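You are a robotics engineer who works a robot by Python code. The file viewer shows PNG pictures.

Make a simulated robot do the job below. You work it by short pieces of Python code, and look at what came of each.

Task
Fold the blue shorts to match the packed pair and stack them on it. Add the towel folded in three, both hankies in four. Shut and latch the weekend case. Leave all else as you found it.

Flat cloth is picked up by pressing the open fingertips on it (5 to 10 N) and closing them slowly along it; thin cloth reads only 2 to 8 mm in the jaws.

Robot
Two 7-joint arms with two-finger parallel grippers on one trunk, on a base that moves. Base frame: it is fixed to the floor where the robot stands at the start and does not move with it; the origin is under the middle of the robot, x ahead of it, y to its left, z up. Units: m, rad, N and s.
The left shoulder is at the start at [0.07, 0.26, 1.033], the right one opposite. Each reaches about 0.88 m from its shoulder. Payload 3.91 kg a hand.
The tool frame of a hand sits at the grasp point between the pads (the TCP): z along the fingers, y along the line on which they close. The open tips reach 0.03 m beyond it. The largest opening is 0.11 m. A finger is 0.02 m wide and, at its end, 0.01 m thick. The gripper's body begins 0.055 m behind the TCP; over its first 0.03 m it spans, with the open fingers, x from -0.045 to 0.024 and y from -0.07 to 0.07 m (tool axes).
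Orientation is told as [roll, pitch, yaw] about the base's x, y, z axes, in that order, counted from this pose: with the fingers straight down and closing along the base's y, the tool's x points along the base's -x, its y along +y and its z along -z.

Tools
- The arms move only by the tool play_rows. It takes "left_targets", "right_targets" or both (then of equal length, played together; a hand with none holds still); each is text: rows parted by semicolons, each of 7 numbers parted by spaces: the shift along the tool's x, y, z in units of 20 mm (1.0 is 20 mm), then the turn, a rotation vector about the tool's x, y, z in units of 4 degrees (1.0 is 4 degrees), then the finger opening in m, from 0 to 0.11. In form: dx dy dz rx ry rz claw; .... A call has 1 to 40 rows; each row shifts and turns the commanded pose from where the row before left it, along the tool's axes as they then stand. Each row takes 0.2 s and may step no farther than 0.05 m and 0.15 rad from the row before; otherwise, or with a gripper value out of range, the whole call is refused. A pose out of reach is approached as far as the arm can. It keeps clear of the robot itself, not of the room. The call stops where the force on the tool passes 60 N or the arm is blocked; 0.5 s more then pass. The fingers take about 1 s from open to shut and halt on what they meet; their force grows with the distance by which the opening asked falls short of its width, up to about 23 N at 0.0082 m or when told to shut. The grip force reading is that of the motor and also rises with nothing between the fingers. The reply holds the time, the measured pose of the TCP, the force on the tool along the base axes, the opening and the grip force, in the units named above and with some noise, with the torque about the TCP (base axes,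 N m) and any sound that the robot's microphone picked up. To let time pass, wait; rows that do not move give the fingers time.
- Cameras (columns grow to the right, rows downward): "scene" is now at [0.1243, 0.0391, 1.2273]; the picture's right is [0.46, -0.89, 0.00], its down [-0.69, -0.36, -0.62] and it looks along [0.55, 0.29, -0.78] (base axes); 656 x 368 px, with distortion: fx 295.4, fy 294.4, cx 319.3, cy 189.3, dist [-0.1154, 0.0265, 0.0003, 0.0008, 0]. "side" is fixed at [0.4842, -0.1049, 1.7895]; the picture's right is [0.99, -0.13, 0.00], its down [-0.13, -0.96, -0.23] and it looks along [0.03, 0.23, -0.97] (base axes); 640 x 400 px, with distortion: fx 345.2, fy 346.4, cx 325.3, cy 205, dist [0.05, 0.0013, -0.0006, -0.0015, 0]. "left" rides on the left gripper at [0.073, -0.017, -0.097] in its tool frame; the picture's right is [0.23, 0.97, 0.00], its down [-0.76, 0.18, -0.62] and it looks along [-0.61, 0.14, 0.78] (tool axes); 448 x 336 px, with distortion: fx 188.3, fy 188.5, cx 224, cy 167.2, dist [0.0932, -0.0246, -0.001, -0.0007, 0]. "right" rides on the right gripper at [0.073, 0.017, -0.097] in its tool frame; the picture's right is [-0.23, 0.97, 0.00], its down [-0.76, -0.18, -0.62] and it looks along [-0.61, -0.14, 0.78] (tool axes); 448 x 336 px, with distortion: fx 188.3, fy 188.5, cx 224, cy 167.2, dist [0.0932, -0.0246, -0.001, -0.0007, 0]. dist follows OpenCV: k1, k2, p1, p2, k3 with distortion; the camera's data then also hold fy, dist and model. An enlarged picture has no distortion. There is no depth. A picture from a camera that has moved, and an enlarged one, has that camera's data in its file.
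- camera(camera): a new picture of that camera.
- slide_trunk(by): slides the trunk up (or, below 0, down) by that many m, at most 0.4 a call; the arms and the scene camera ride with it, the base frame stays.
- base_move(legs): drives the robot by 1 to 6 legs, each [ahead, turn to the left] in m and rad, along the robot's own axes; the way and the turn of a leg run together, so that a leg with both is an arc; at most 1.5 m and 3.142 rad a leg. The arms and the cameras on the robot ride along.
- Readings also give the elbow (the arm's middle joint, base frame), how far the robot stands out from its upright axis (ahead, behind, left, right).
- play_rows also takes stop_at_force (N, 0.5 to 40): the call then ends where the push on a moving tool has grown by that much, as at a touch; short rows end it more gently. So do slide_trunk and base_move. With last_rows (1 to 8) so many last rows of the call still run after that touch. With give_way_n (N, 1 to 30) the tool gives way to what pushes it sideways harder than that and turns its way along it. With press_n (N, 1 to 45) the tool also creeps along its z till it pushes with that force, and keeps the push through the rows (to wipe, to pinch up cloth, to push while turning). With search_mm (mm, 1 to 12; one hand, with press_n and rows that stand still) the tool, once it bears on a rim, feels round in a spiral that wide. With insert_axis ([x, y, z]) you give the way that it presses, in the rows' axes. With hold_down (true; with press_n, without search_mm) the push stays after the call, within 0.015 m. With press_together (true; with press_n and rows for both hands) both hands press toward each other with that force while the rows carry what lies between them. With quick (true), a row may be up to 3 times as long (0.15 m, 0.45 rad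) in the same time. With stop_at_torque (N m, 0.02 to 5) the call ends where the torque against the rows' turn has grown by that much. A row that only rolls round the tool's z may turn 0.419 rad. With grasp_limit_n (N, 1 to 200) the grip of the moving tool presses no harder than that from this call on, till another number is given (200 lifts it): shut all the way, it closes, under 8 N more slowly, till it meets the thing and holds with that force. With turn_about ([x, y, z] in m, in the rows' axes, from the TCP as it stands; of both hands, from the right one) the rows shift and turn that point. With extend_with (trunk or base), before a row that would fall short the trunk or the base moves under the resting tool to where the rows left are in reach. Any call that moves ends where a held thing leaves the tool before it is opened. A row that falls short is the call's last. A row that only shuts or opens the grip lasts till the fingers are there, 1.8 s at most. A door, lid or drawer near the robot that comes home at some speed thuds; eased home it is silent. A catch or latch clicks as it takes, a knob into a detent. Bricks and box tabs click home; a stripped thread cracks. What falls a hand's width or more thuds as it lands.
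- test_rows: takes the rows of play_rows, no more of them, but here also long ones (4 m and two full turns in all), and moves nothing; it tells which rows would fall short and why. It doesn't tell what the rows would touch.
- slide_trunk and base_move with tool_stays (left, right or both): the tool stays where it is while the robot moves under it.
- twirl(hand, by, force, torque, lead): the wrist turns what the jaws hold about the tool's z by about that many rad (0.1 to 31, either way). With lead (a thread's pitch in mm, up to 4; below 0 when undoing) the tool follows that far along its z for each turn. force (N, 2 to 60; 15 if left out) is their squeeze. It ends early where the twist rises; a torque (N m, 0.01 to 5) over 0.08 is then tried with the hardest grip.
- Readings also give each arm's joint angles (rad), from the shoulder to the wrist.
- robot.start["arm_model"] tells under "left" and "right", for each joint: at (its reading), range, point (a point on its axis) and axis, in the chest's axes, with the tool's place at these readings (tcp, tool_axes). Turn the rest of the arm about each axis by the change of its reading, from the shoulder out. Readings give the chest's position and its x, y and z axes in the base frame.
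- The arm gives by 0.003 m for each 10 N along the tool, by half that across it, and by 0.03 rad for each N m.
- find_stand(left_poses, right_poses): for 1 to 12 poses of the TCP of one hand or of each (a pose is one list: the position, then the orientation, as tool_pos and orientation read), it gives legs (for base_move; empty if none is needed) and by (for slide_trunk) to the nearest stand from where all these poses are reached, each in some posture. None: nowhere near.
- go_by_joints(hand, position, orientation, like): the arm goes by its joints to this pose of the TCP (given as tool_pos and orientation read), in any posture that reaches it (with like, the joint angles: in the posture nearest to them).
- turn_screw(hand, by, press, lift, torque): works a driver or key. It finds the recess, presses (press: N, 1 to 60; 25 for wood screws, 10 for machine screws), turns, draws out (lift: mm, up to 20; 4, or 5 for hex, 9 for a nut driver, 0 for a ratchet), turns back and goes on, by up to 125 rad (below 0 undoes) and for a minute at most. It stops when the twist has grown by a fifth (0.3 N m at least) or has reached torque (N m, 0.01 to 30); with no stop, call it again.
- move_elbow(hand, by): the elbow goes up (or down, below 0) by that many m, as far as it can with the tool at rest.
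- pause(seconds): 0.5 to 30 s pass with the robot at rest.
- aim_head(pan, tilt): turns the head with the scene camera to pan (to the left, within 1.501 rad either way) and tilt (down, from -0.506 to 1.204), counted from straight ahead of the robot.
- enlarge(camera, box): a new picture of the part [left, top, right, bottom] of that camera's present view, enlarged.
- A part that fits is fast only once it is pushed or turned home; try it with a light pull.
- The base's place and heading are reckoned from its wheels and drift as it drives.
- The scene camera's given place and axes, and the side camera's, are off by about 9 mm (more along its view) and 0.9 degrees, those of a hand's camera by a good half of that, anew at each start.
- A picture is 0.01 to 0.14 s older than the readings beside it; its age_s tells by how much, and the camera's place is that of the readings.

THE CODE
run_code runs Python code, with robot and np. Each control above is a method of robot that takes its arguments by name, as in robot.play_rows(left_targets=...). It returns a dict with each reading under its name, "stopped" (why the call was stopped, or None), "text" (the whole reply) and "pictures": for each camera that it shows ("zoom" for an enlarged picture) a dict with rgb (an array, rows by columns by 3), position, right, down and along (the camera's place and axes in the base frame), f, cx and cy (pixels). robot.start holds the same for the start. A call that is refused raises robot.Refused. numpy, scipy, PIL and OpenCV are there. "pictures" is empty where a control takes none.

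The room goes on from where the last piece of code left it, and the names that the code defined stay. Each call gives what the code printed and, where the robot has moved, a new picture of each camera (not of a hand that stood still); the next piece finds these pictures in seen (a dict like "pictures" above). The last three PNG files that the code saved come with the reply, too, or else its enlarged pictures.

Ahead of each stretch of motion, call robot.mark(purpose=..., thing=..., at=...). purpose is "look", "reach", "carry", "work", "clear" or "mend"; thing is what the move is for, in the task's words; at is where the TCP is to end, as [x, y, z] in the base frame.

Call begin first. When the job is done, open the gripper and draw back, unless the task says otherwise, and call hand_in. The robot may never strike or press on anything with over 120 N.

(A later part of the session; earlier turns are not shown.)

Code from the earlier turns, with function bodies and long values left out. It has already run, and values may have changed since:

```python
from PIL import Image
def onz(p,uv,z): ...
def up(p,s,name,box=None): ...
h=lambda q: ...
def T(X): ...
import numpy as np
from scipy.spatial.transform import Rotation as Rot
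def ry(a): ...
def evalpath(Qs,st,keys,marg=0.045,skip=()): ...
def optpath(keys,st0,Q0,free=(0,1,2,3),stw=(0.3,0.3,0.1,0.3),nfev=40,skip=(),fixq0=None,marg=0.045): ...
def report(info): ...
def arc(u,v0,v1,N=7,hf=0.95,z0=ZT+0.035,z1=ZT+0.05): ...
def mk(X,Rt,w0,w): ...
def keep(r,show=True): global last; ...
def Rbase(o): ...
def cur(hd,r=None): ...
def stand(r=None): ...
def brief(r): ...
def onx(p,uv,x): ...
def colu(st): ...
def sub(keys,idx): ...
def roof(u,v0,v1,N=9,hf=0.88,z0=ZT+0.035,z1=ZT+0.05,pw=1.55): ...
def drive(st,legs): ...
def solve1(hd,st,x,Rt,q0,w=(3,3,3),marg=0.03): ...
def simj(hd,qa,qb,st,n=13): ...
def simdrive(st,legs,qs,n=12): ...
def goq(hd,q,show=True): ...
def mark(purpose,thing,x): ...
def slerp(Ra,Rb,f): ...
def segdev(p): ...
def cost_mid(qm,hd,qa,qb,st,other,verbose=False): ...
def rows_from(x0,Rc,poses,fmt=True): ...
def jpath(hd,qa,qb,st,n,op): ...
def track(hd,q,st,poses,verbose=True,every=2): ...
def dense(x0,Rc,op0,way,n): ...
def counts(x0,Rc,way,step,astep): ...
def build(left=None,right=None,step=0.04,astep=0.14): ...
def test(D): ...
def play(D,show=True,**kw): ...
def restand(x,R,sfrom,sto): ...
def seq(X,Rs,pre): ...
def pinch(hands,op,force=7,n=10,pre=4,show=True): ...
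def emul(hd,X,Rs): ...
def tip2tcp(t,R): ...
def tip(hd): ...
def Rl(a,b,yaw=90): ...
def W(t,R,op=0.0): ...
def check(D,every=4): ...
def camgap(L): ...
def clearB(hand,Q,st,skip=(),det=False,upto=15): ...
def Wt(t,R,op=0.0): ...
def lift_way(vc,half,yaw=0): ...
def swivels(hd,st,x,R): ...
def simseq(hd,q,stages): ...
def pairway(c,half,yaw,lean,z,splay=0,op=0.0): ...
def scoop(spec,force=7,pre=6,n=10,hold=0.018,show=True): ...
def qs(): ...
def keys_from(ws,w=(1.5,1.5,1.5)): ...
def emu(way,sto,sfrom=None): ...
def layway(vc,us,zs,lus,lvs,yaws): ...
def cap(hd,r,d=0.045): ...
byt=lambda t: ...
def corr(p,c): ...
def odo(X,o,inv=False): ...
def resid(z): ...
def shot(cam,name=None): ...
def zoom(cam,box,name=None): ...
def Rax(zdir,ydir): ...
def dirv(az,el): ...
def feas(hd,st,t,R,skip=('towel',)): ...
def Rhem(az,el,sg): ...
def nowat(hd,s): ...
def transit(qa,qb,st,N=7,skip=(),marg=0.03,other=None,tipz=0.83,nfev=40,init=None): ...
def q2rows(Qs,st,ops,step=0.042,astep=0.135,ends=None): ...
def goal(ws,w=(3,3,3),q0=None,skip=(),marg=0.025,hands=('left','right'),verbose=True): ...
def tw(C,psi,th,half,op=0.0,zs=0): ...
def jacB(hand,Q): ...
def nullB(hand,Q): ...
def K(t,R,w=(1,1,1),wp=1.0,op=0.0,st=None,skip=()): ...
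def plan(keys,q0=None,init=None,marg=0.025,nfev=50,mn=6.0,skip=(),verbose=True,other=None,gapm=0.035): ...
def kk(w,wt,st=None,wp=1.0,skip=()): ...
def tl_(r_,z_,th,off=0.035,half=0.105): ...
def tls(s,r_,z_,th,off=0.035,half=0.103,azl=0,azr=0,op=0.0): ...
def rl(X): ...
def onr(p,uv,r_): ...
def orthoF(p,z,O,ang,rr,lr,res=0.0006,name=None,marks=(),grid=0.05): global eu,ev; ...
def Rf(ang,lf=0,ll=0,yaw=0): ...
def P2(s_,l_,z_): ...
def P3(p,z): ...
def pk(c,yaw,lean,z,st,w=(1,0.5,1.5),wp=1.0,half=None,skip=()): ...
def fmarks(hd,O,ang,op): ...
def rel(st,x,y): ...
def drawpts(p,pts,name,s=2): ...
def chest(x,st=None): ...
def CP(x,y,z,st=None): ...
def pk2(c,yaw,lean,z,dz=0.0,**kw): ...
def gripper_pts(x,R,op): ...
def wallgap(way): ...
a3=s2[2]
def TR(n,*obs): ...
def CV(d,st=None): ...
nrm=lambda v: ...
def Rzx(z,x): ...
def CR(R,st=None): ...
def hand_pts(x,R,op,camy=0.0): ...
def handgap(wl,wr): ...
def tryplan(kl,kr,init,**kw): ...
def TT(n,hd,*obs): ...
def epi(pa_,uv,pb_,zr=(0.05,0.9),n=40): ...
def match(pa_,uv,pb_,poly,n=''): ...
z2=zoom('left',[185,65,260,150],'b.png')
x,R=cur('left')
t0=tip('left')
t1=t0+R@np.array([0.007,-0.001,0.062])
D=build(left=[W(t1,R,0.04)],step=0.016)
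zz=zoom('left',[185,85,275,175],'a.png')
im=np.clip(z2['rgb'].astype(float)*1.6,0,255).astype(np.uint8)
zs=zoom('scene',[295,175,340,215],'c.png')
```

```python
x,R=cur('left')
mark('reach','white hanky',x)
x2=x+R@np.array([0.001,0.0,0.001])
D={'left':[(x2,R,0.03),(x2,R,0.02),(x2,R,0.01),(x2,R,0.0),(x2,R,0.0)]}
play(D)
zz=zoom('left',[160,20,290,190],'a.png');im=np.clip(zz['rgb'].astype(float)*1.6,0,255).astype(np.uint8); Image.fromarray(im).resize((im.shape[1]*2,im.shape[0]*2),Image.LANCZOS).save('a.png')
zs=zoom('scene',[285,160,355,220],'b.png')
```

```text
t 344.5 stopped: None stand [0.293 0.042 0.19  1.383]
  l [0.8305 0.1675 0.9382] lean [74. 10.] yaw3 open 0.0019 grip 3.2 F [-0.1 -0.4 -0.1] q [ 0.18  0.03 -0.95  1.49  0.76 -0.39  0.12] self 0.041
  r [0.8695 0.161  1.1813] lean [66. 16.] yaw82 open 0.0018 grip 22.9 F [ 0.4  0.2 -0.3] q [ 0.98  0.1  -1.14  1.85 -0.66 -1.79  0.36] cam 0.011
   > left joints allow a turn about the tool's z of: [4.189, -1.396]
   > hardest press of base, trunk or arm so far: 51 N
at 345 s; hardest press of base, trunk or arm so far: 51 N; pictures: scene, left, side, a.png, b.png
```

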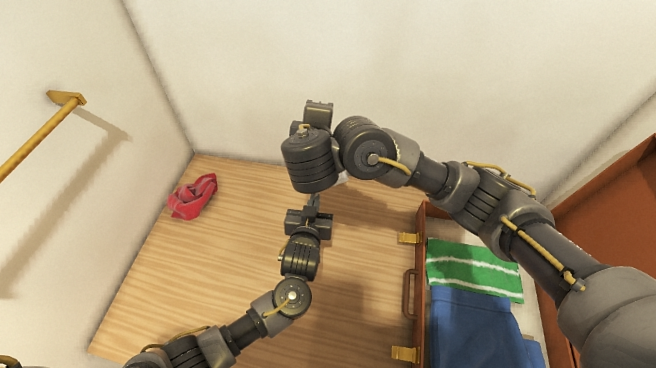

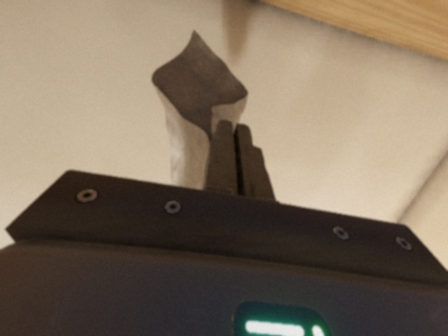

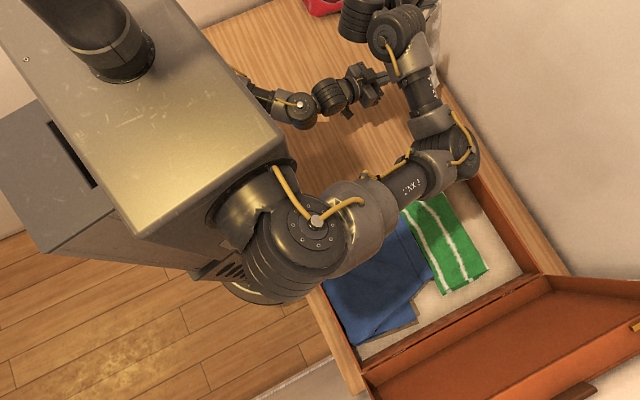

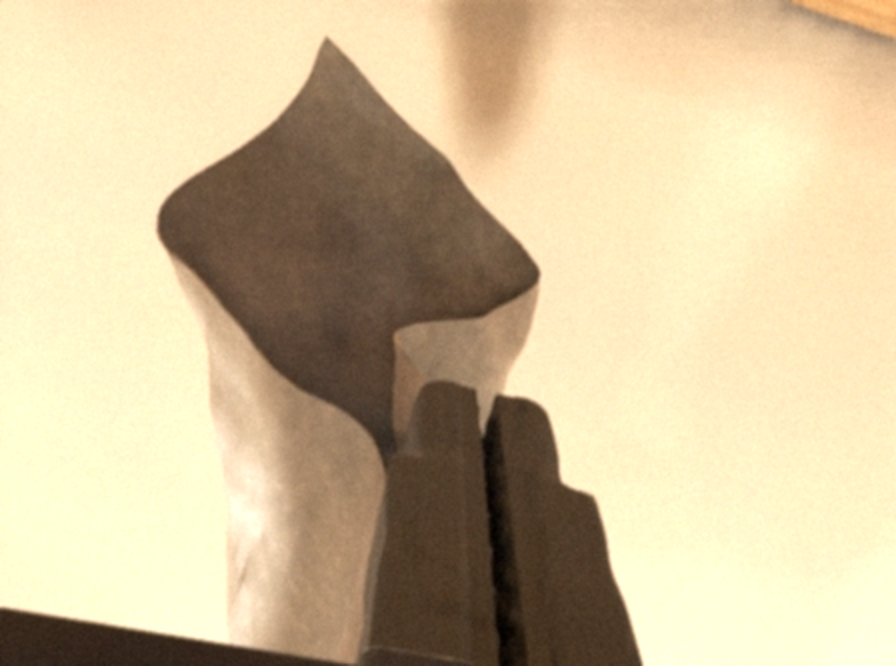

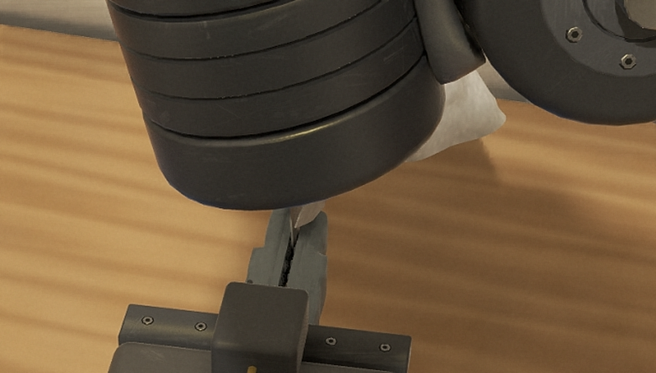

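```python
tl,Rl0=tip('left'),cur('left')[1]; tr,Rr0=tip('right'),cur('right')[1]
print(chest(tl),chest(tr),np.linalg.norm(tl-tr))
def arcpair(cE,dE,RlE,RrE,n=8,dip=0.02):
    c0=(tl+tr)/2; d0=tl-tr; L0=np.linalg.norm(d0); LE=np.linalg.norm(dE)
    wl=[];wr=[]
    rv=Rot.align_vectors([dE/LE],[d0/L0])[0].as_rotvec()
    for f in np.linspace(0,1,n+1)[1:]:
        d=Rot.from_rotvec(rv*f).apply(d0/L0)*(L0+(LE-L0)*min(1,f*2.5)-dip*np.sin(np.pi*f))
        c=c0+(cE-c0)*f
        wl.append(W(c+d/2,slerp(Rl0,RlE,[f])[0],0)); wr.append(W(c-d/2,slerp(Rr0,RrE,[f])[0],0))
    return wl,wr
RlE=Rf(a3,45,0,-90); RrE=Rf(a3,45,0,90)
print(RlE.round(2),RrE.round(2))
wl,wr=arcpair(CP(0.56,0.04,1.09),CV([0,1,0])*0.205,RlE,RrE,dip=0.01)
print([round(handgap(a,b),3) for a,b in zip(wl,wr)])
D=build(left=wl,right=wr,step=0.02,astep=0.1); check(D,2)
```

```text
[0.5799 0.0182 0.9299] [0.6158 0.0068 1.169 ] 0.24199148159886347
[[-0.19  0.69  0.69]
 [ 0.98  0.13  0.13]
 [-0.    0.71 -0.71]] [[ 0.19 -0.69  0.69]
 [-0.98 -0.13  0.13]
 [-0.   -0.71 -0.71]]
[np.float64(0.117), np.float64(0.096), np.float64(0.08), np.float64(0.078), np.float64(0.083), np.float64(0.091), np.float64(0.103), np.float64(0.115)]
16 right hand would fall short: row 7, 8, 9, 10, 11, 12, 14 (row 7: the arm would meet the robot's body; short by 0.007 m and 0.017 rad; another posture of the arm reaches the last pose; with extend_with the robot looks for a place from which the rows are in reach)
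l 0 [0.827 0.18  0.947] e0.000 [ 0.19  0.08 -0.96  1.57  0.75 -0.48  0.04] elb [0.4  0.33 1.01] self 0.052 cam 0.094
l 2 [0.82  0.202 0.966] e0.000 [ 0.22  0.18 -0.98  1.71  0.72 -0.65 -0.12] elb [0.4  0.37 1.02] self 0.072 cam 0.084
l 4 [0.815 0.221 0.988] e0.000 [ 0.26  0.25 -0.99  1.83  0.71 -0.83 -0.28] elb [0.41 0.4  1.03] cam 0.073 self 0.087
l 6 [0.811 0.236 1.009] e0.000 [ 0.31  0.31 -1.    1.93  0.69 -1.   -0.43] elb [0.42 0.42 1.04] cam 0.062 self 0.101
l 8 [0.806 0.251 1.029] e0.000 [ 0.38  0.36 -1.02  2.01  0.69 -1.18 -0.57] elb [0.44 0.45 1.05] cam 0.052 self 0.113
l 10 [0.802 0.264 1.051] e0.000 [ 0.47  0.41 -1.06  2.07  0.68 -1.35 -0.7 ] elb [0.46 0.47 1.07] cam 0.042 self 0.127
l 12 [0.799 0.274 1.074] e0.000 [ 0.55  0.44 -1.07  2.12  0.62 -1.52 -0.8 ] elb [0.48 0.48 1.09] cam 0.033 self 0.136
l 14 [0.796 0.281 1.099] e0.000 [ 0.62  0.43 -1.05  2.16  0.55 -1.68 -0.92] elb [0.5  0.48 1.1 ] cam 0.027 rail 0.134
l 15 [0.795 0.283 1.111] e0.000 [ 0.65  0.43 -1.05  2.17  0.52 -1.76 -0.99] elb [0.51 0.48 1.11] cam 0.025 rail 0.132
r 0 [0.868 0.152 1.179] e0.000 [ 0.94  0.11 -1.1   1.88 -0.66 -1.79  0.31] elb [ 0.72 -0.16  1.17] cam 0.009 self 0.121
r 2 [0.866 0.135 1.173] e0.000 [ 0.87  0.13 -1.    1.93 -0.66 -1.79  0.2 ] elb [ 0.71 -0.17  1.15] cam 0.005 self 0.116
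r 4 [0.862 0.122 1.165] e0.000 [ 0.8   0.13 -0.93  1.97 -0.65 -1.79  0.09] elb [ 0.69 -0.17  1.13] cam 0.003 self 0.110
r 6 [0.858 0.111 1.157] e0.000 [ 0.73  0.13 -0.85  2.   -0.63 -1.79 -0.02] elb [ 0.68 -0.18  1.11] cam 0.001 self 0.102
r 8 [0.853 0.1   1.149] e0.000 [ 0.66  0.11 -0.77  2.02 -0.62 -1.79 -0.13] elb [ 0.66 -0.17  1.1 ] cam 0.000 self 0.094
r 10 [0.849 0.092 1.14 ] e0.000 [ 0.6   0.1  -0.71  2.04 -0.6  -1.8  -0.24] elb [ 0.64 -0.17  1.08] cam 0.000 self 0.085
r 12 [0.843 0.086 1.13 ] e0.000 [ 0.55  0.08 -0.66  2.05 -0.58 -1.81 -0.32] elb [ 0.63 -0.17  1.07] cam 0.001 self 0.077
r 14 [0.837 0.083 1.118] e0.000 [ 0.51  0.06 -0.62  2.05 -0.57 -1.81 -0.4 ] elb [ 0.61 -0.17  1.06] cam 0.001 self 0.069
r 15 [0.834 0.082 1.111] e0.000 [ 0.49  0.05 -0.61  2.05 -0.56 -1.81 -0.43] elb [ 0.61 -0.16  1.06] cam 0.002 self 0.065
gap 0.088
at 345 s; hardest press of base, trunk or arm so far: 51 N; pictures: scene, side
```

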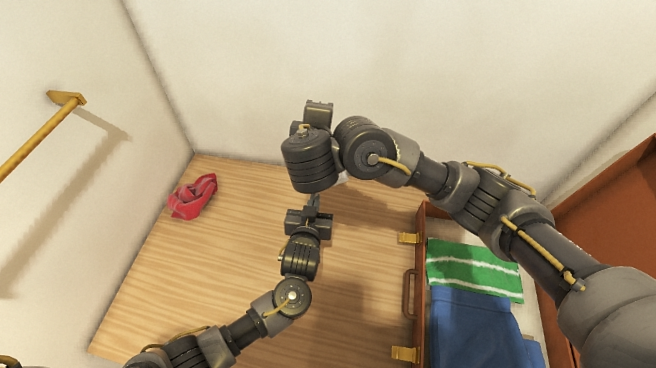

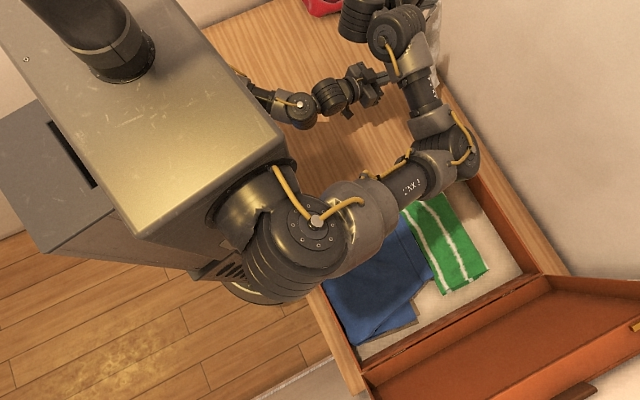

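```python
RlE=Rf(a3,62,0,-90); RrE=Rf(a3,62,0,90)
wl,wr=arcpair(CP(0.58,0.03,1.07),CV([0,1,0])*0.205,RlE,RrE,dip=0.01)
print([round(float(handgap(a,b)),3) for a,b in zip(wl,wr)])
D=build(left=wl,right=wr,step=0.02,astep=0.11); check(D,3)
```

```text
[0.117, 0.095, 0.079, 0.075, 0.079, 0.088, 0.101, 0.115]
16 every row is in reach
l 0 [0.828 0.179 0.945] e0.000 [ 0.19  0.07 -0.97  1.55  0.77 -0.45  0.04] elb [0.4  0.33 1.01] self 0.049 cam 0.095
l 3 [0.822 0.209 0.969] e0.000 [ 0.23  0.18 -1.01  1.7   0.8  -0.63 -0.24] elb [0.4  0.37 1.02] self 0.071 cam 0.085
l 6 [0.818 0.232 0.997] e0.000 [ 0.28  0.24 -1.04  1.82  0.86 -0.79 -0.56] elb [0.42 0.4  1.03] cam 0.077 self 0.085
l 9 [0.815 0.252 1.023] e0.000 [ 0.34  0.29 -1.08  1.92  0.98 -0.94 -0.92] elb [0.43 0.42 1.04] cam 0.074 self 0.096
l 12 [0.813 0.267 1.052] e0.000 [ 0.41  0.28 -1.11  1.99  1.21 -1.06 -1.41] elb [0.46 0.42 1.05] cam 0.080 self 0.097
l 15 [0.812 0.276 1.084] e0.000 [ 0.35  0.09 -0.89  2.05  1.42 -1.07 -2.18] elb [0.46 0.35 1.03] self 0.057 cam 0.102
r 0 [0.869 0.151 1.177] e0.000 [ 0.97  0.12 -1.13  1.88 -0.67 -1.78  0.35] elb [ 0.73 -0.16  1.18] cam 0.011 self 0.124
r 3 [0.868 0.126 1.163] e0.000 [ 0.93  0.19 -1.13  1.94 -0.68 -1.76  0.34] elb [ 0.72 -0.19  1.17] cam 0.013 self 0.130
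r 6 [0.865 0.108 1.145] e0.000 [ 0.91  0.25 -1.15  1.98 -0.69 -1.73  0.36] elb [ 0.72 -0.21  1.16] cam 0.016 self 0.135
r 9 [0.862 0.092 1.128] e0.000 [ 0.91  0.3  -1.19  2.   -0.71 -1.7   0.39] elb [ 0.72 -0.23  1.16] cam 0.020 self 0.142
r 12 [0.857 0.08  1.108] e0.000 [ 0.92  0.35 -1.26  2.01 -0.73 -1.66  0.47] elb [ 0.72 -0.24  1.17] cam 0.025 self 0.148
r 15 [0.85  0.075 1.084] e0.000 [ 0.97  0.37 -1.37  2.   -0.76 -1.64  0.58] elb [ 0.73 -0.25  1.18] cam 0.032 self 0.153
gap 0.079
at 345 s; hardest press of base, trunk or arm so far: 51 N; pictures: scene, side
```

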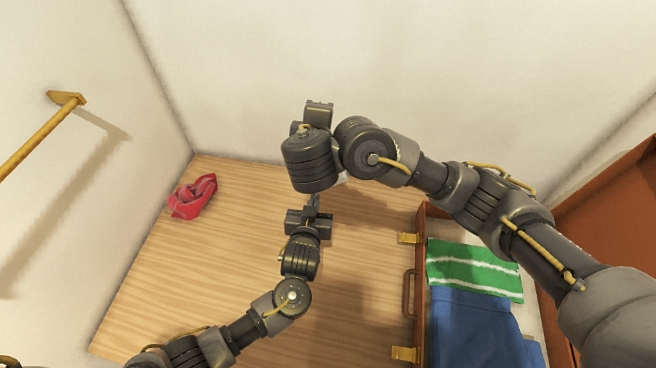

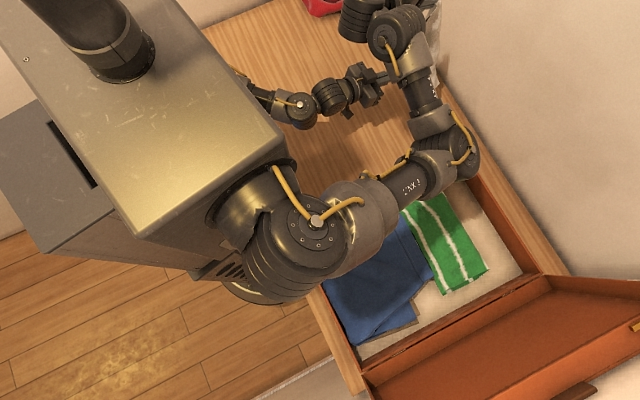

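```python
RlE=Rf(a3,52,0,-90); RrE=Rf(a3,58,0,90)
wl,wr=arcpair(CP(0.58,0.03,1.065),CV([0,1,0])*0.205,RlE,RrE,dip=0.01)
D=build(left=wl,right=wr,step=0.02,astep=0.11)
for k in D: D[k]=[(*cur(k),0.0)]*2+D[k]
if check(D,6):
    mark('work','white hanky',wl[-1][0])
    play(D,grasp_limit_n=200)
```

```text
18 every row is in reach
l 0 [0.831 0.167 0.938] e0.000 [ 0.18  0.03 -0.95  1.49  0.77 -0.39  0.12] elb [0.4  0.31 1.01] self 0.040 cam 0.099
l 6 [0.822 0.218 0.979] e0.000 [ 0.26  0.23 -1.    1.77  0.74 -0.76 -0.29] elb [0.41 0.39 1.03] cam 0.077 self 0.082
l 12 [0.816 0.259 1.032] e0.000 [ 0.44  0.35 -1.11  1.97  0.88 -1.18 -0.87] elb [0.46 0.44 1.06] cam 0.058 self 0.113
l 17 [0.815 0.277 1.083] e0.000 [ 1.07  0.43 -1.85  2.04  1.36 -1.62 -1.11] elb [0.59 0.5  1.21] cam 0.029 rail 0.069
r 0 [0.87  0.161 1.181] e0.000 [ 0.98  0.1  -1.14  1.85 -0.66 -1.79  0.36] elb [ 0.73 -0.15  1.18] cam 0.011 self 0.122
r 6 [0.867 0.12  1.155] e0.000 [ 0.9   0.2  -1.1   1.95 -0.68 -1.74  0.3 ] elb [ 0.72 -0.19  1.16] cam 0.012 self 0.128
r 12 [0.861 0.087 1.119] e0.000 [ 0.84  0.3  -1.1   2.   -0.7  -1.68  0.29] elb [ 0.71 -0.23  1.15] cam 0.018 self 0.136
r 17 [0.851 0.075 1.081] e0.000 [ 0.85  0.35 -1.2   1.99 -0.72 -1.62  0.38] elb [ 0.71 -0.25  1.15] cam 0.025 self 0.143
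gap 0.082
t 349.3 stopped: None stand [0.293 0.042 0.19  1.384]
  l [0.8144 0.2769 1.0839] lean [51. 14.] yaw-79 open 0.0019 grip 3.7 F [-0.  -0.4 -0.4] q [ 0.99  0.47 -1.7   2.06  1.14 -1.59 -1.01] cam 0.031
  r [0.8512 0.0748 1.0815] lean [58. 17.] yaw100 open 0.0018 grip 22.6 F [ 0.3  0.4 -0.3] q [ 0.86  0.36 -1.22  2.   -0.72 -1.62  0.39] cam 0.026
   > left joints allow a turn about the tool's z of: [3.142, -4.014]
   > right joints allow a turn about the tool's z of: [3.665, -3.665]
   > hardest press of base, trunk or arm so far: 51 N
at 349 s; hardest press of base, trunk or arm so far: 51 N; pictures: scene, right, left, side
```

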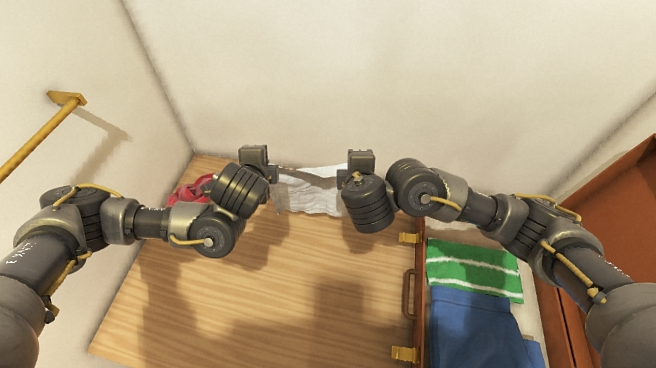

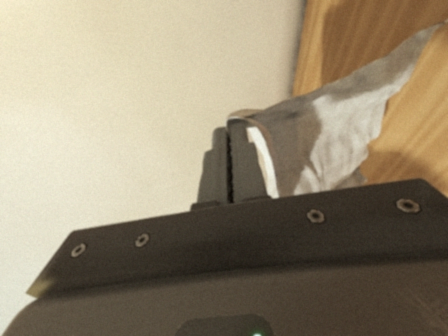

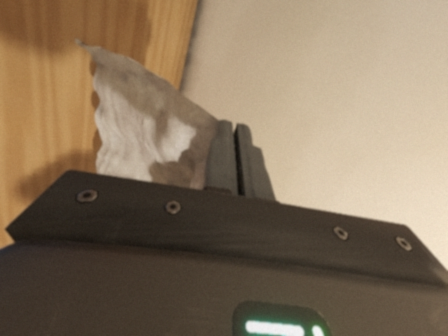

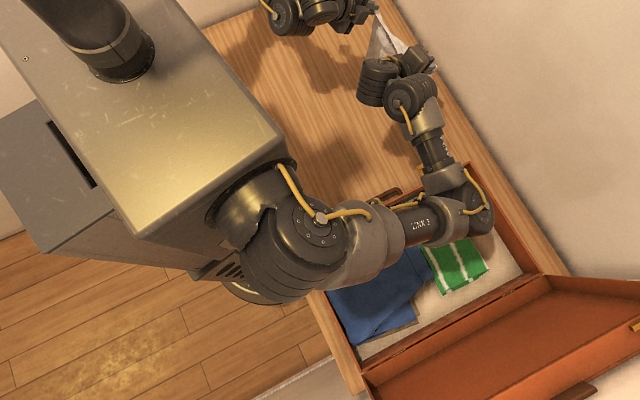

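```python
ps=shot('scene'); pl=shot('left'); pr=shot('right')
zs=zoom('scene',[240,135,380,235],'a.png')
Image.fromarray(zs['rgb']).resize((zs['rgb'].shape[1]*2,zs['rgb'].shape[0]*2),Image.LANCZOS).save('a.png')
up(pl,2,'b.png'); up(pr,2,'c.png')
print(last['text'])
```

```text
time: 349.3
left_tool_pos: [0.6802, 0.5265, 1.0839]
left_orientation: [0.907, -0.002, -1.047]
left_contact_force: [0.1, -0.4, -0.4]
left_moment: [0.04, -0.03, 0.01]
left_opening: 0.0019
left_gripper_force: 3.7
left_joint angles: [0.99, 0.469, -1.705, 2.056, 1.138, -1.593, -1.014]
left_elbow: [0.376, 0.665, 1.187]
right_tool_pos: [0.7807, 0.3474, 1.0815]
right_orientation: [-1.016, -0.007, 2.086]
right_contact_force: [0.1, 0.5, -0.3]
right_moment: [-0.01, -0.01, -0.04]
right_opening: 0.0018
right_gripper_force: 22.6
right_joint angles: [0.855, 0.356, -1.218, 1.995, -0.716, -1.62, 0.393]
right_elbow: [0.751, -0.006, 1.153]
left joints allow a turn about the tool's z of: [3.142, -4.014]
right joints allow a turn about the tool's z of: [3.665, -3.665]
trunk travel left (down, up): [-0.893, 0.047]
robot x, y, heading: [0.2616, 0.1371, 0.521]
stands out: [0.59, 0.28, 0.47, 0.43]
chest position: [0.2637, 0.1348, 1.3838]
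chest axes: [[0.8675, 0.4975, -0.0002], [-0.4975, 0.8675, 0.0], [0.0002, 0.0001, 1.0]]
head pan, tilt: [0.0, 0.949]
hardest press of base, trunk or arm so far: 51 N
at 350 s; hardest press of base, trunk or arm so far: 51 N; pictures: a.png, b.png, c.png
```

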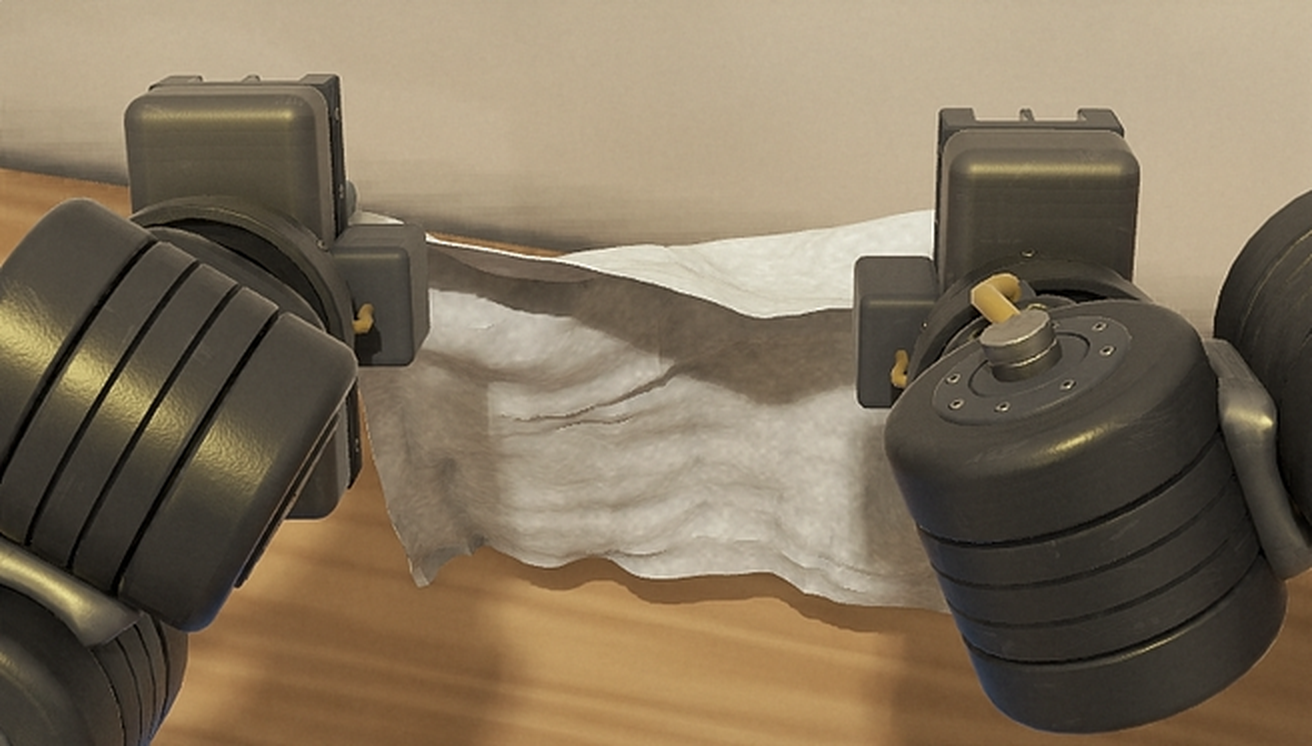

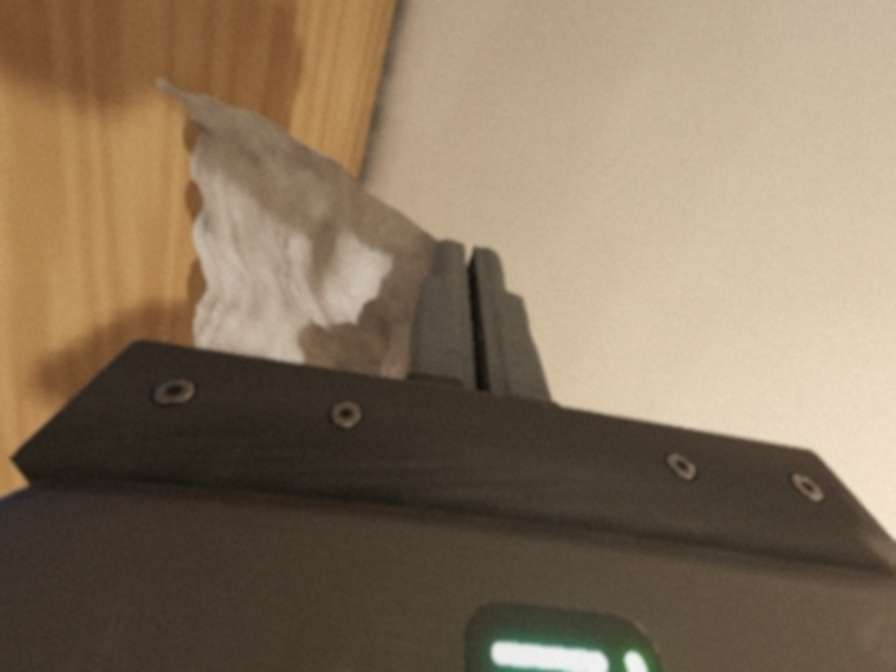

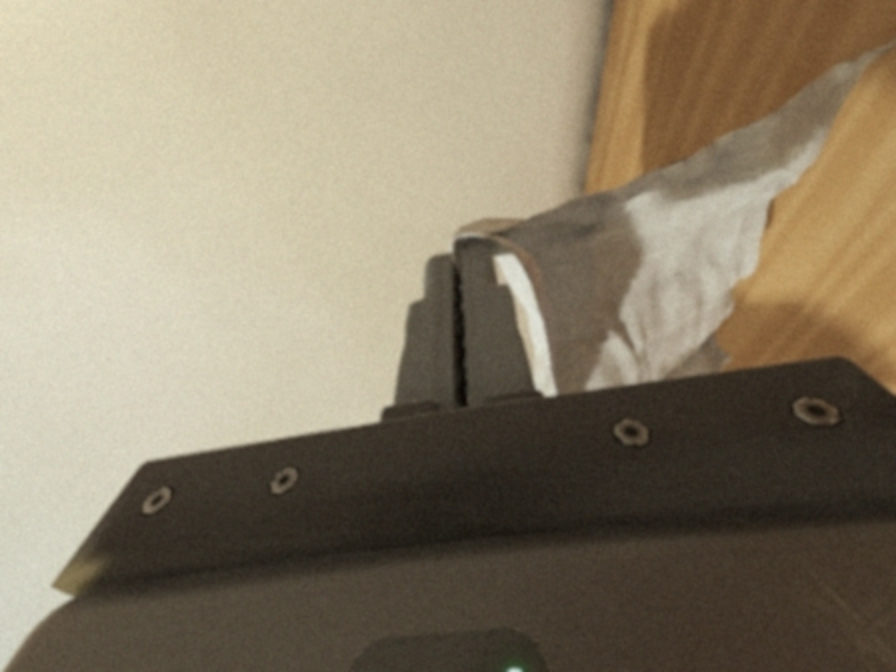

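```python
cL=TR('botL',(zs,(422/2,585/2)),(pl,h((158,80))))
print('tips',chest(tip('left')).round(3),chest(tip('right')).round(3))
zr=zoom('right',[215,0,448,210],'b.png'); zl=zoom('left',[60,20,260,195],'c.png')
pd=shot('side'); zd=zoom('side',[330,0,470,100],'a.png')
```

```text
botL [0.588 0.13  0.827] [0.0005 0.0005]
tips [0.58  0.133 1.065] [ 0.58  -0.073  1.066]
at 350 s; hardest press of base, trunk or arm so far: 51 N; pictures: b.png, c.png, a.png
```

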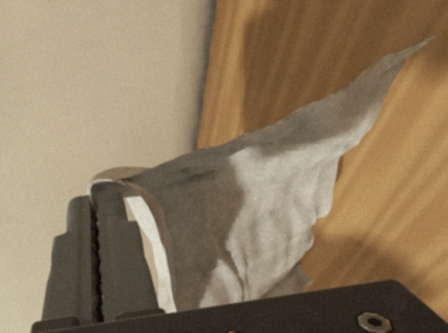

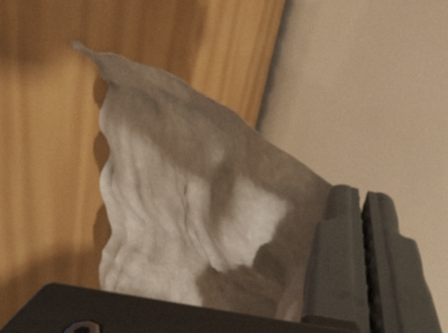

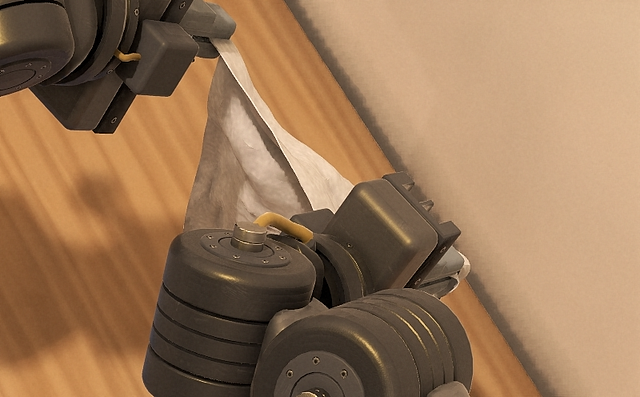

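```python
def pr2(x,z,lean,hw=0.115,y=0.03,op=0.0,dl=(0,0),dr=(0,0),st=None,toe=0):
    a=stand()[2] if st is None else st[2]
    return W(CP(x+dl[0],y+hw+dl[1],z,st),Rf(a,lean,-toe,-90),op),W(CP(x+dr[0],y-hw+dr[1],z,st),Rf(a,lean,toe,90),op)
def D2(keys,step=0.02,astep=0.1):
    return build(left=[k[0] for k in keys],right=[k[1] for k in keys],step=step,astep=astep)
keys=[pr2(0.49,1.045,55),pr2(0.53,1.0,52),pr2(0.64,0.89,45),pr2(0.56,0.86,42),pr2(0.52,0.787,40)]
D=D2(keys); check(D,3)
```

```text
26 every row is in reach
l 0 [0.796 0.276 1.08 ] e0.000 [ 1.13  0.49 -1.93  2.12  1.07 -1.61 -0.75] elb [0.59 0.52 1.22] cam 0.023 rail 0.044
l 3 [0.741 0.273 1.067] e0.000 [ 1.46  0.38 -2.45  2.27  0.72 -1.67  0.08] elb [0.64 0.5  1.32] cam 0.014 rail 0.069
l 6 [0.75  0.277 1.033] e0.000 [ 1.35  0.43 -2.37  2.17  0.74 -1.58 -0.03] elb [0.62 0.51 1.28] cam 0.018 rail 0.048
l 9 [0.791 0.285 0.992] e0.000 [ 0.76  0.54 -1.59  1.96  0.71 -1.37 -0.69] elb [0.51 0.52 1.14] cam 0.040 rail 0.096
l 12 [0.832 0.293 0.951] e0.000 [ 0.5   0.43 -1.1   1.75  0.31 -1.21 -0.72] elb [0.47 0.48 1.08] cam 0.052 self 0.132
l 15 [0.874 0.301 0.911] e0.000 [ 0.49  0.33 -0.94  1.5   0.11 -1.07 -0.69] elb [0.48 0.44 1.07] cam 0.061 self 0.113
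l 18 [0.827 0.292 0.894] e0.000 [ 0.43  0.38 -1.02  1.61  0.2  -1.11 -0.7 ] elb [0.45 0.45 1.06] cam 0.058 self 0.118
l 21 [0.788 0.285 0.868] e0.000 [ 0.39  0.41 -1.11  1.64  0.31 -1.11 -0.7 ] elb [0.43 0.46 1.06] cam 0.058 self 0.122
l 24 [0.765 0.28  0.824] e0.000 [ 0.35  0.4  -1.17  1.55  0.36 -1.03 -0.69] elb [0.42 0.45 1.05] cam 0.064 self 0.117
l 25 [0.758 0.279 0.81 ] e0.000 [ 0.33  0.39 -1.19  1.52  0.37 -1.   -0.68] elb [0.42 0.45 1.05] cam 0.066 self 0.116
r 0 [0.834 0.069 1.078] e0.000 [ 0.8   0.36 -1.19  2.04 -0.71 -1.66  0.36] elb [ 0.7  -0.25  1.14] cam 0.022 self 0.141
r 3 [0.783 0.052 1.066] e0.000 [ 0.69  0.38 -1.18  2.18 -0.68 -1.77  0.31] elb [ 0.67 -0.27  1.11] cam 0.010 self 0.134
r 6 [0.793 0.051 1.033] e0.000 [ 0.72  0.39 -1.24  2.09 -0.73 -1.68  0.42] elb [ 0.67 -0.27  1.12] cam 0.022 self 0.139
r 9 [0.834 0.059 0.992] e0.000 [ 0.9   0.39 -1.45  1.88 -0.75 -1.47  0.63] elb [ 0.71 -0.26  1.16] cam 0.046 self 0.150
r 12 [0.876 0.067 0.951] e0.000 [ 1.06  0.34 -1.7   1.66 -0.59 -1.24  0.69] elb [ 0.74 -0.24  1.2 ] cam 0.062 case 0.144
r 15 [0.917 0.075 0.911] e0.000 [ 1.09  0.27 -1.8   1.4  -0.47 -1.03  0.63] elb [ 0.75 -0.21  1.2 ] cam 0.073 case 0.123
r 18 [0.87  0.066 0.894] e0.000 [ 1.03  0.29 -1.81  1.51 -0.48 -1.12  0.67] elb [ 0.74 -0.22  1.19] cam 0.069 case 0.107
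r 21 [0.832 0.059 0.868] e0.000 [ 0.99  0.3  -1.86  1.56 -0.44 -1.16  0.69] elb [ 0.73 -0.22  1.17] cam 0.067 case 0.088
r 24 [0.809 0.054 0.824] e0.000 [ 0.96  0.25 -1.99  1.48 -0.31 -1.13  0.69] elb [ 0.72 -0.21  1.16] case 0.068 cam 0.069
r 25 [0.801 0.053 0.81 ] e0.000 [ 0.94  0.24 -2.03  1.45 -0.27 -1.12  0.69] elb [ 0.71 -0.21  1.15] case 0.064 cam 0.069
gap 0.111
at 350 s; hardest press of base, trunk or arm so far: 51 N; pictures: scene, side
```

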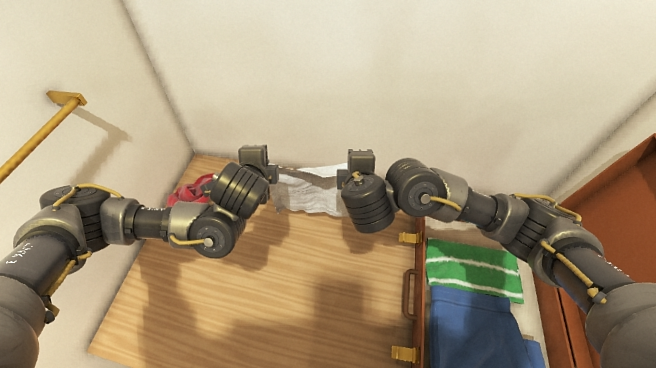

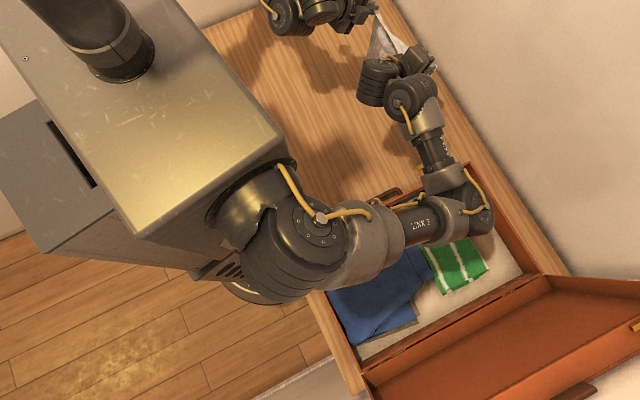

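```python
k0=(pr2(0.515,1.045,46,y=0.025)[0],pr2(0.515,1.045,55,y=0.025)[1])
D=D2([k0],step=0.012)
if check(D,2):
    mark('work','white hanky',k0[0][0]); play(D)
    robot.pause(seconds=0.5)
    ps=shot('scene'); pl=shot('left'); pr=shot('right')
    zs=zoom('scene',[230,145,390,255],'a.png')
    Image.fromarray(zs['rgb']).resize((zs['rgb'].shape[1]*2,zs['rgb'].shape[0]*2),Image.LANCZOS).save('a.png')
    up(pl,2,'b.png'); up(pr,2,'c.png')
```

```text
6 every row is in reach
l 0 [0.804 0.276 1.081] e0.000 [ 1.02  0.48 -1.77  2.09  1.12 -1.62 -0.94] elb [0.57 0.51 1.2 ] cam 0.027 rail 0.062
l 2 [0.783 0.275 1.075] e0.000 [ 1.07  0.5  -1.86  2.14  1.08 -1.65 -0.82] elb [0.58 0.52 1.21] cam 0.020 rail 0.049
l 4 [0.762 0.273 1.069] e0.000 [ 1.11  0.51 -1.93  2.2   1.03 -1.68 -0.71] elb [0.58 0.52 1.22] cam 0.015 rail 0.040
l 5 [0.751 0.272 1.066] e0.000 [ 1.12  0.51 -1.96  2.23  1.01 -1.7  -0.66] elb [0.58 0.53 1.22] cam 0.013 rail 0.037
r 0 [0.841 0.07  1.078] e0.000 [ 0.82  0.36 -1.2   2.03 -0.71 -1.64  0.37] elb [ 0.7  -0.25  1.14] cam 0.023 self 0.143
r 2 [0.822 0.06  1.072] e0.000 [ 0.76  0.38 -1.17  2.08 -0.7  -1.68  0.33] elb [ 0.69 -0.26  1.13] cam 0.019 self 0.140
r 4 [0.802 0.051 1.065] e0.000 [ 0.71  0.39 -1.16  2.14 -0.69 -1.71  0.31] elb [ 0.67 -0.27  1.12] cam 0.015 self 0.138
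r 5 [0.792 0.046 1.062] e0.000 [ 0.68  0.4  -1.16  2.17 -0.68 -1.73  0.3 ] elb [ 0.67 -0.27  1.11] cam 0.013 self 0.138
gap 0.111
t 351.7 stopped: None stand [0.293 0.042 0.19  1.383]
  l [0.7512 0.2718 1.0658] lean [46. 11.] yaw-80 open 0.0019 grip 3.8 F [ 0.5 -5.  -0.5] q [ 1.12  0.52 -1.96  2.23  0.99 -1.69 -0.65] cam 0.014
  r [0.7908 0.0461 1.063 ] lean [54. 16.] yaw101 open 0.0018 grip 23.6 F [-0.8  5.1  0.2] q [ 0.68  0.4  -1.16  2.17 -0.67 -1.72  0.29] cam 0.014
   > left joints allow a turn about the tool's z of: [2.269, -3.665]
   > right joints allow a turn about the tool's z of: [2.793, -3.316]
   > hardest press of base, trunk or arm so far: 51 N
at 353 s; hardest press of base, trunk or arm so far: 51 N; pictures: scene, right, left, side, a.png, b.png, c.png
```

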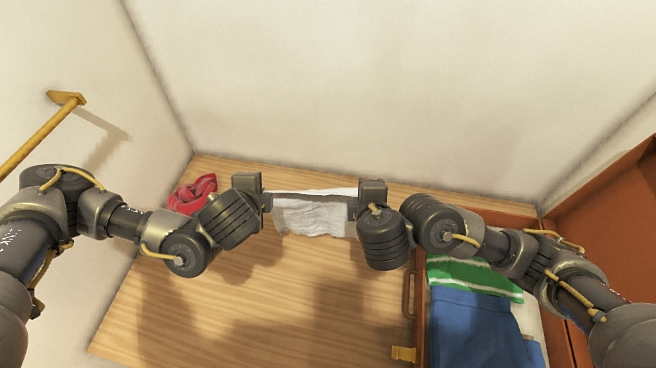

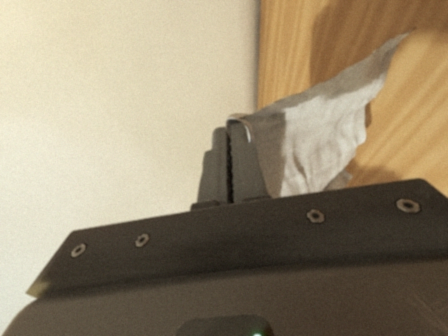

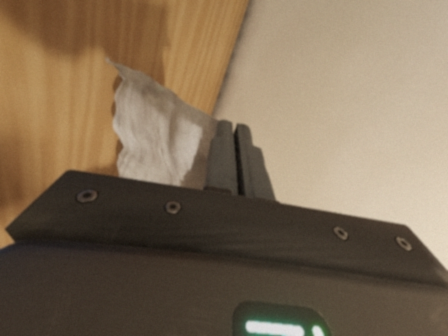

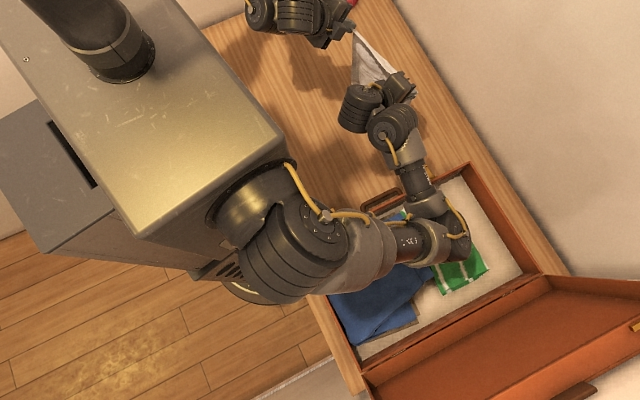

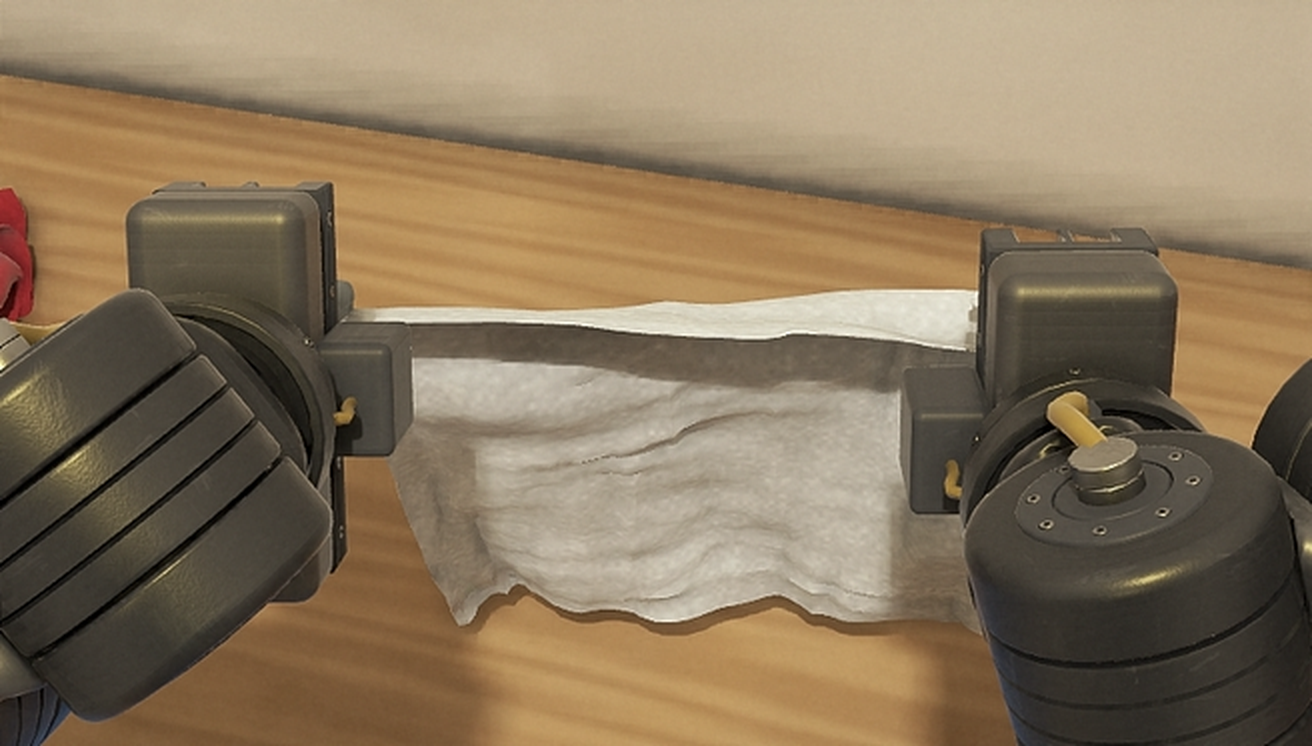

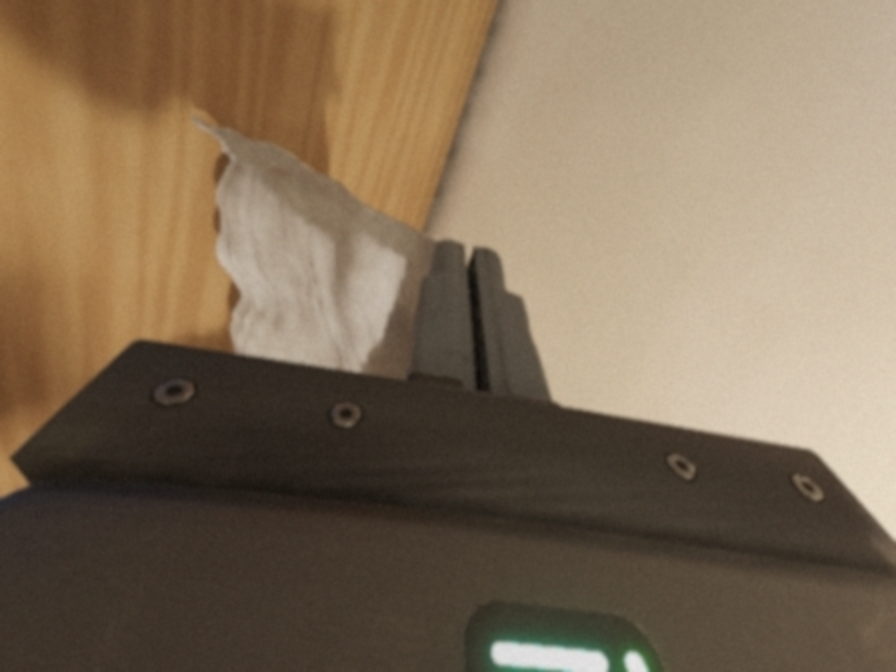

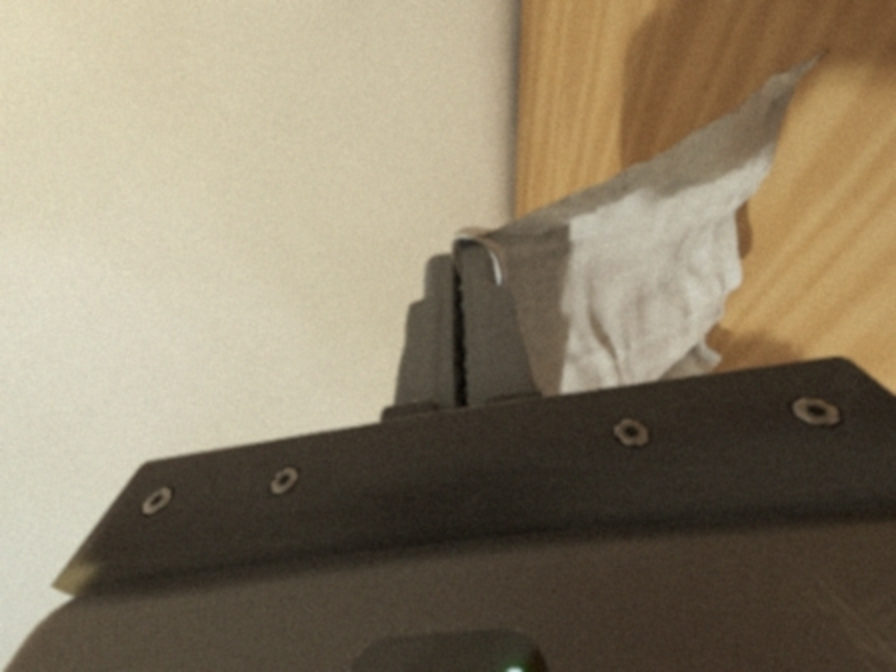

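```python
cL=TR('botL',(zs,(462/2,627/2)),(pl,h((193,119))),(pr,h((720,362))))
print('tips',chest(tip('left')).round(3),chest(tip('right')).round(3))
for z_ in (0.80,0.81,0.82): print(z_,chest(T(onz(pr,h((828,50)),z_))).round(3))
def brightzoom(cam,box,name,g=1.5,s=2):
    p=zoom(cam,box); im=np.clip(p['rgb'].astype(float)*g,0,255).astype(np.uint8); Image.fromarray(im).resize((im.shape[1]*s,im.shape[0]*s),Image.LANCZOS).save(name); return p
zr=brightzoom('right',[195,95,295,200],'a.png')
zl=brightzoom('left',[170,95,290,200],'b.png')
zd=brightzoom('side',[330,10,440,125],'c.png',1.1)
```

```text
botL [0.509 0.119 0.818] [0.0029 0.0033 0.0052]
tips [0.515 0.139 1.045] [ 0.514 -0.089  1.046]
0.8 [ 0.505 -0.099  0.8  ]
0.81 [ 0.501 -0.102  0.81 ]
0.82 [ 0.498 -0.104  0.82 ]
at 353 s; hardest press of base, trunk or arm so far: 51 N; pictures: a.png, b.png, c.png
```

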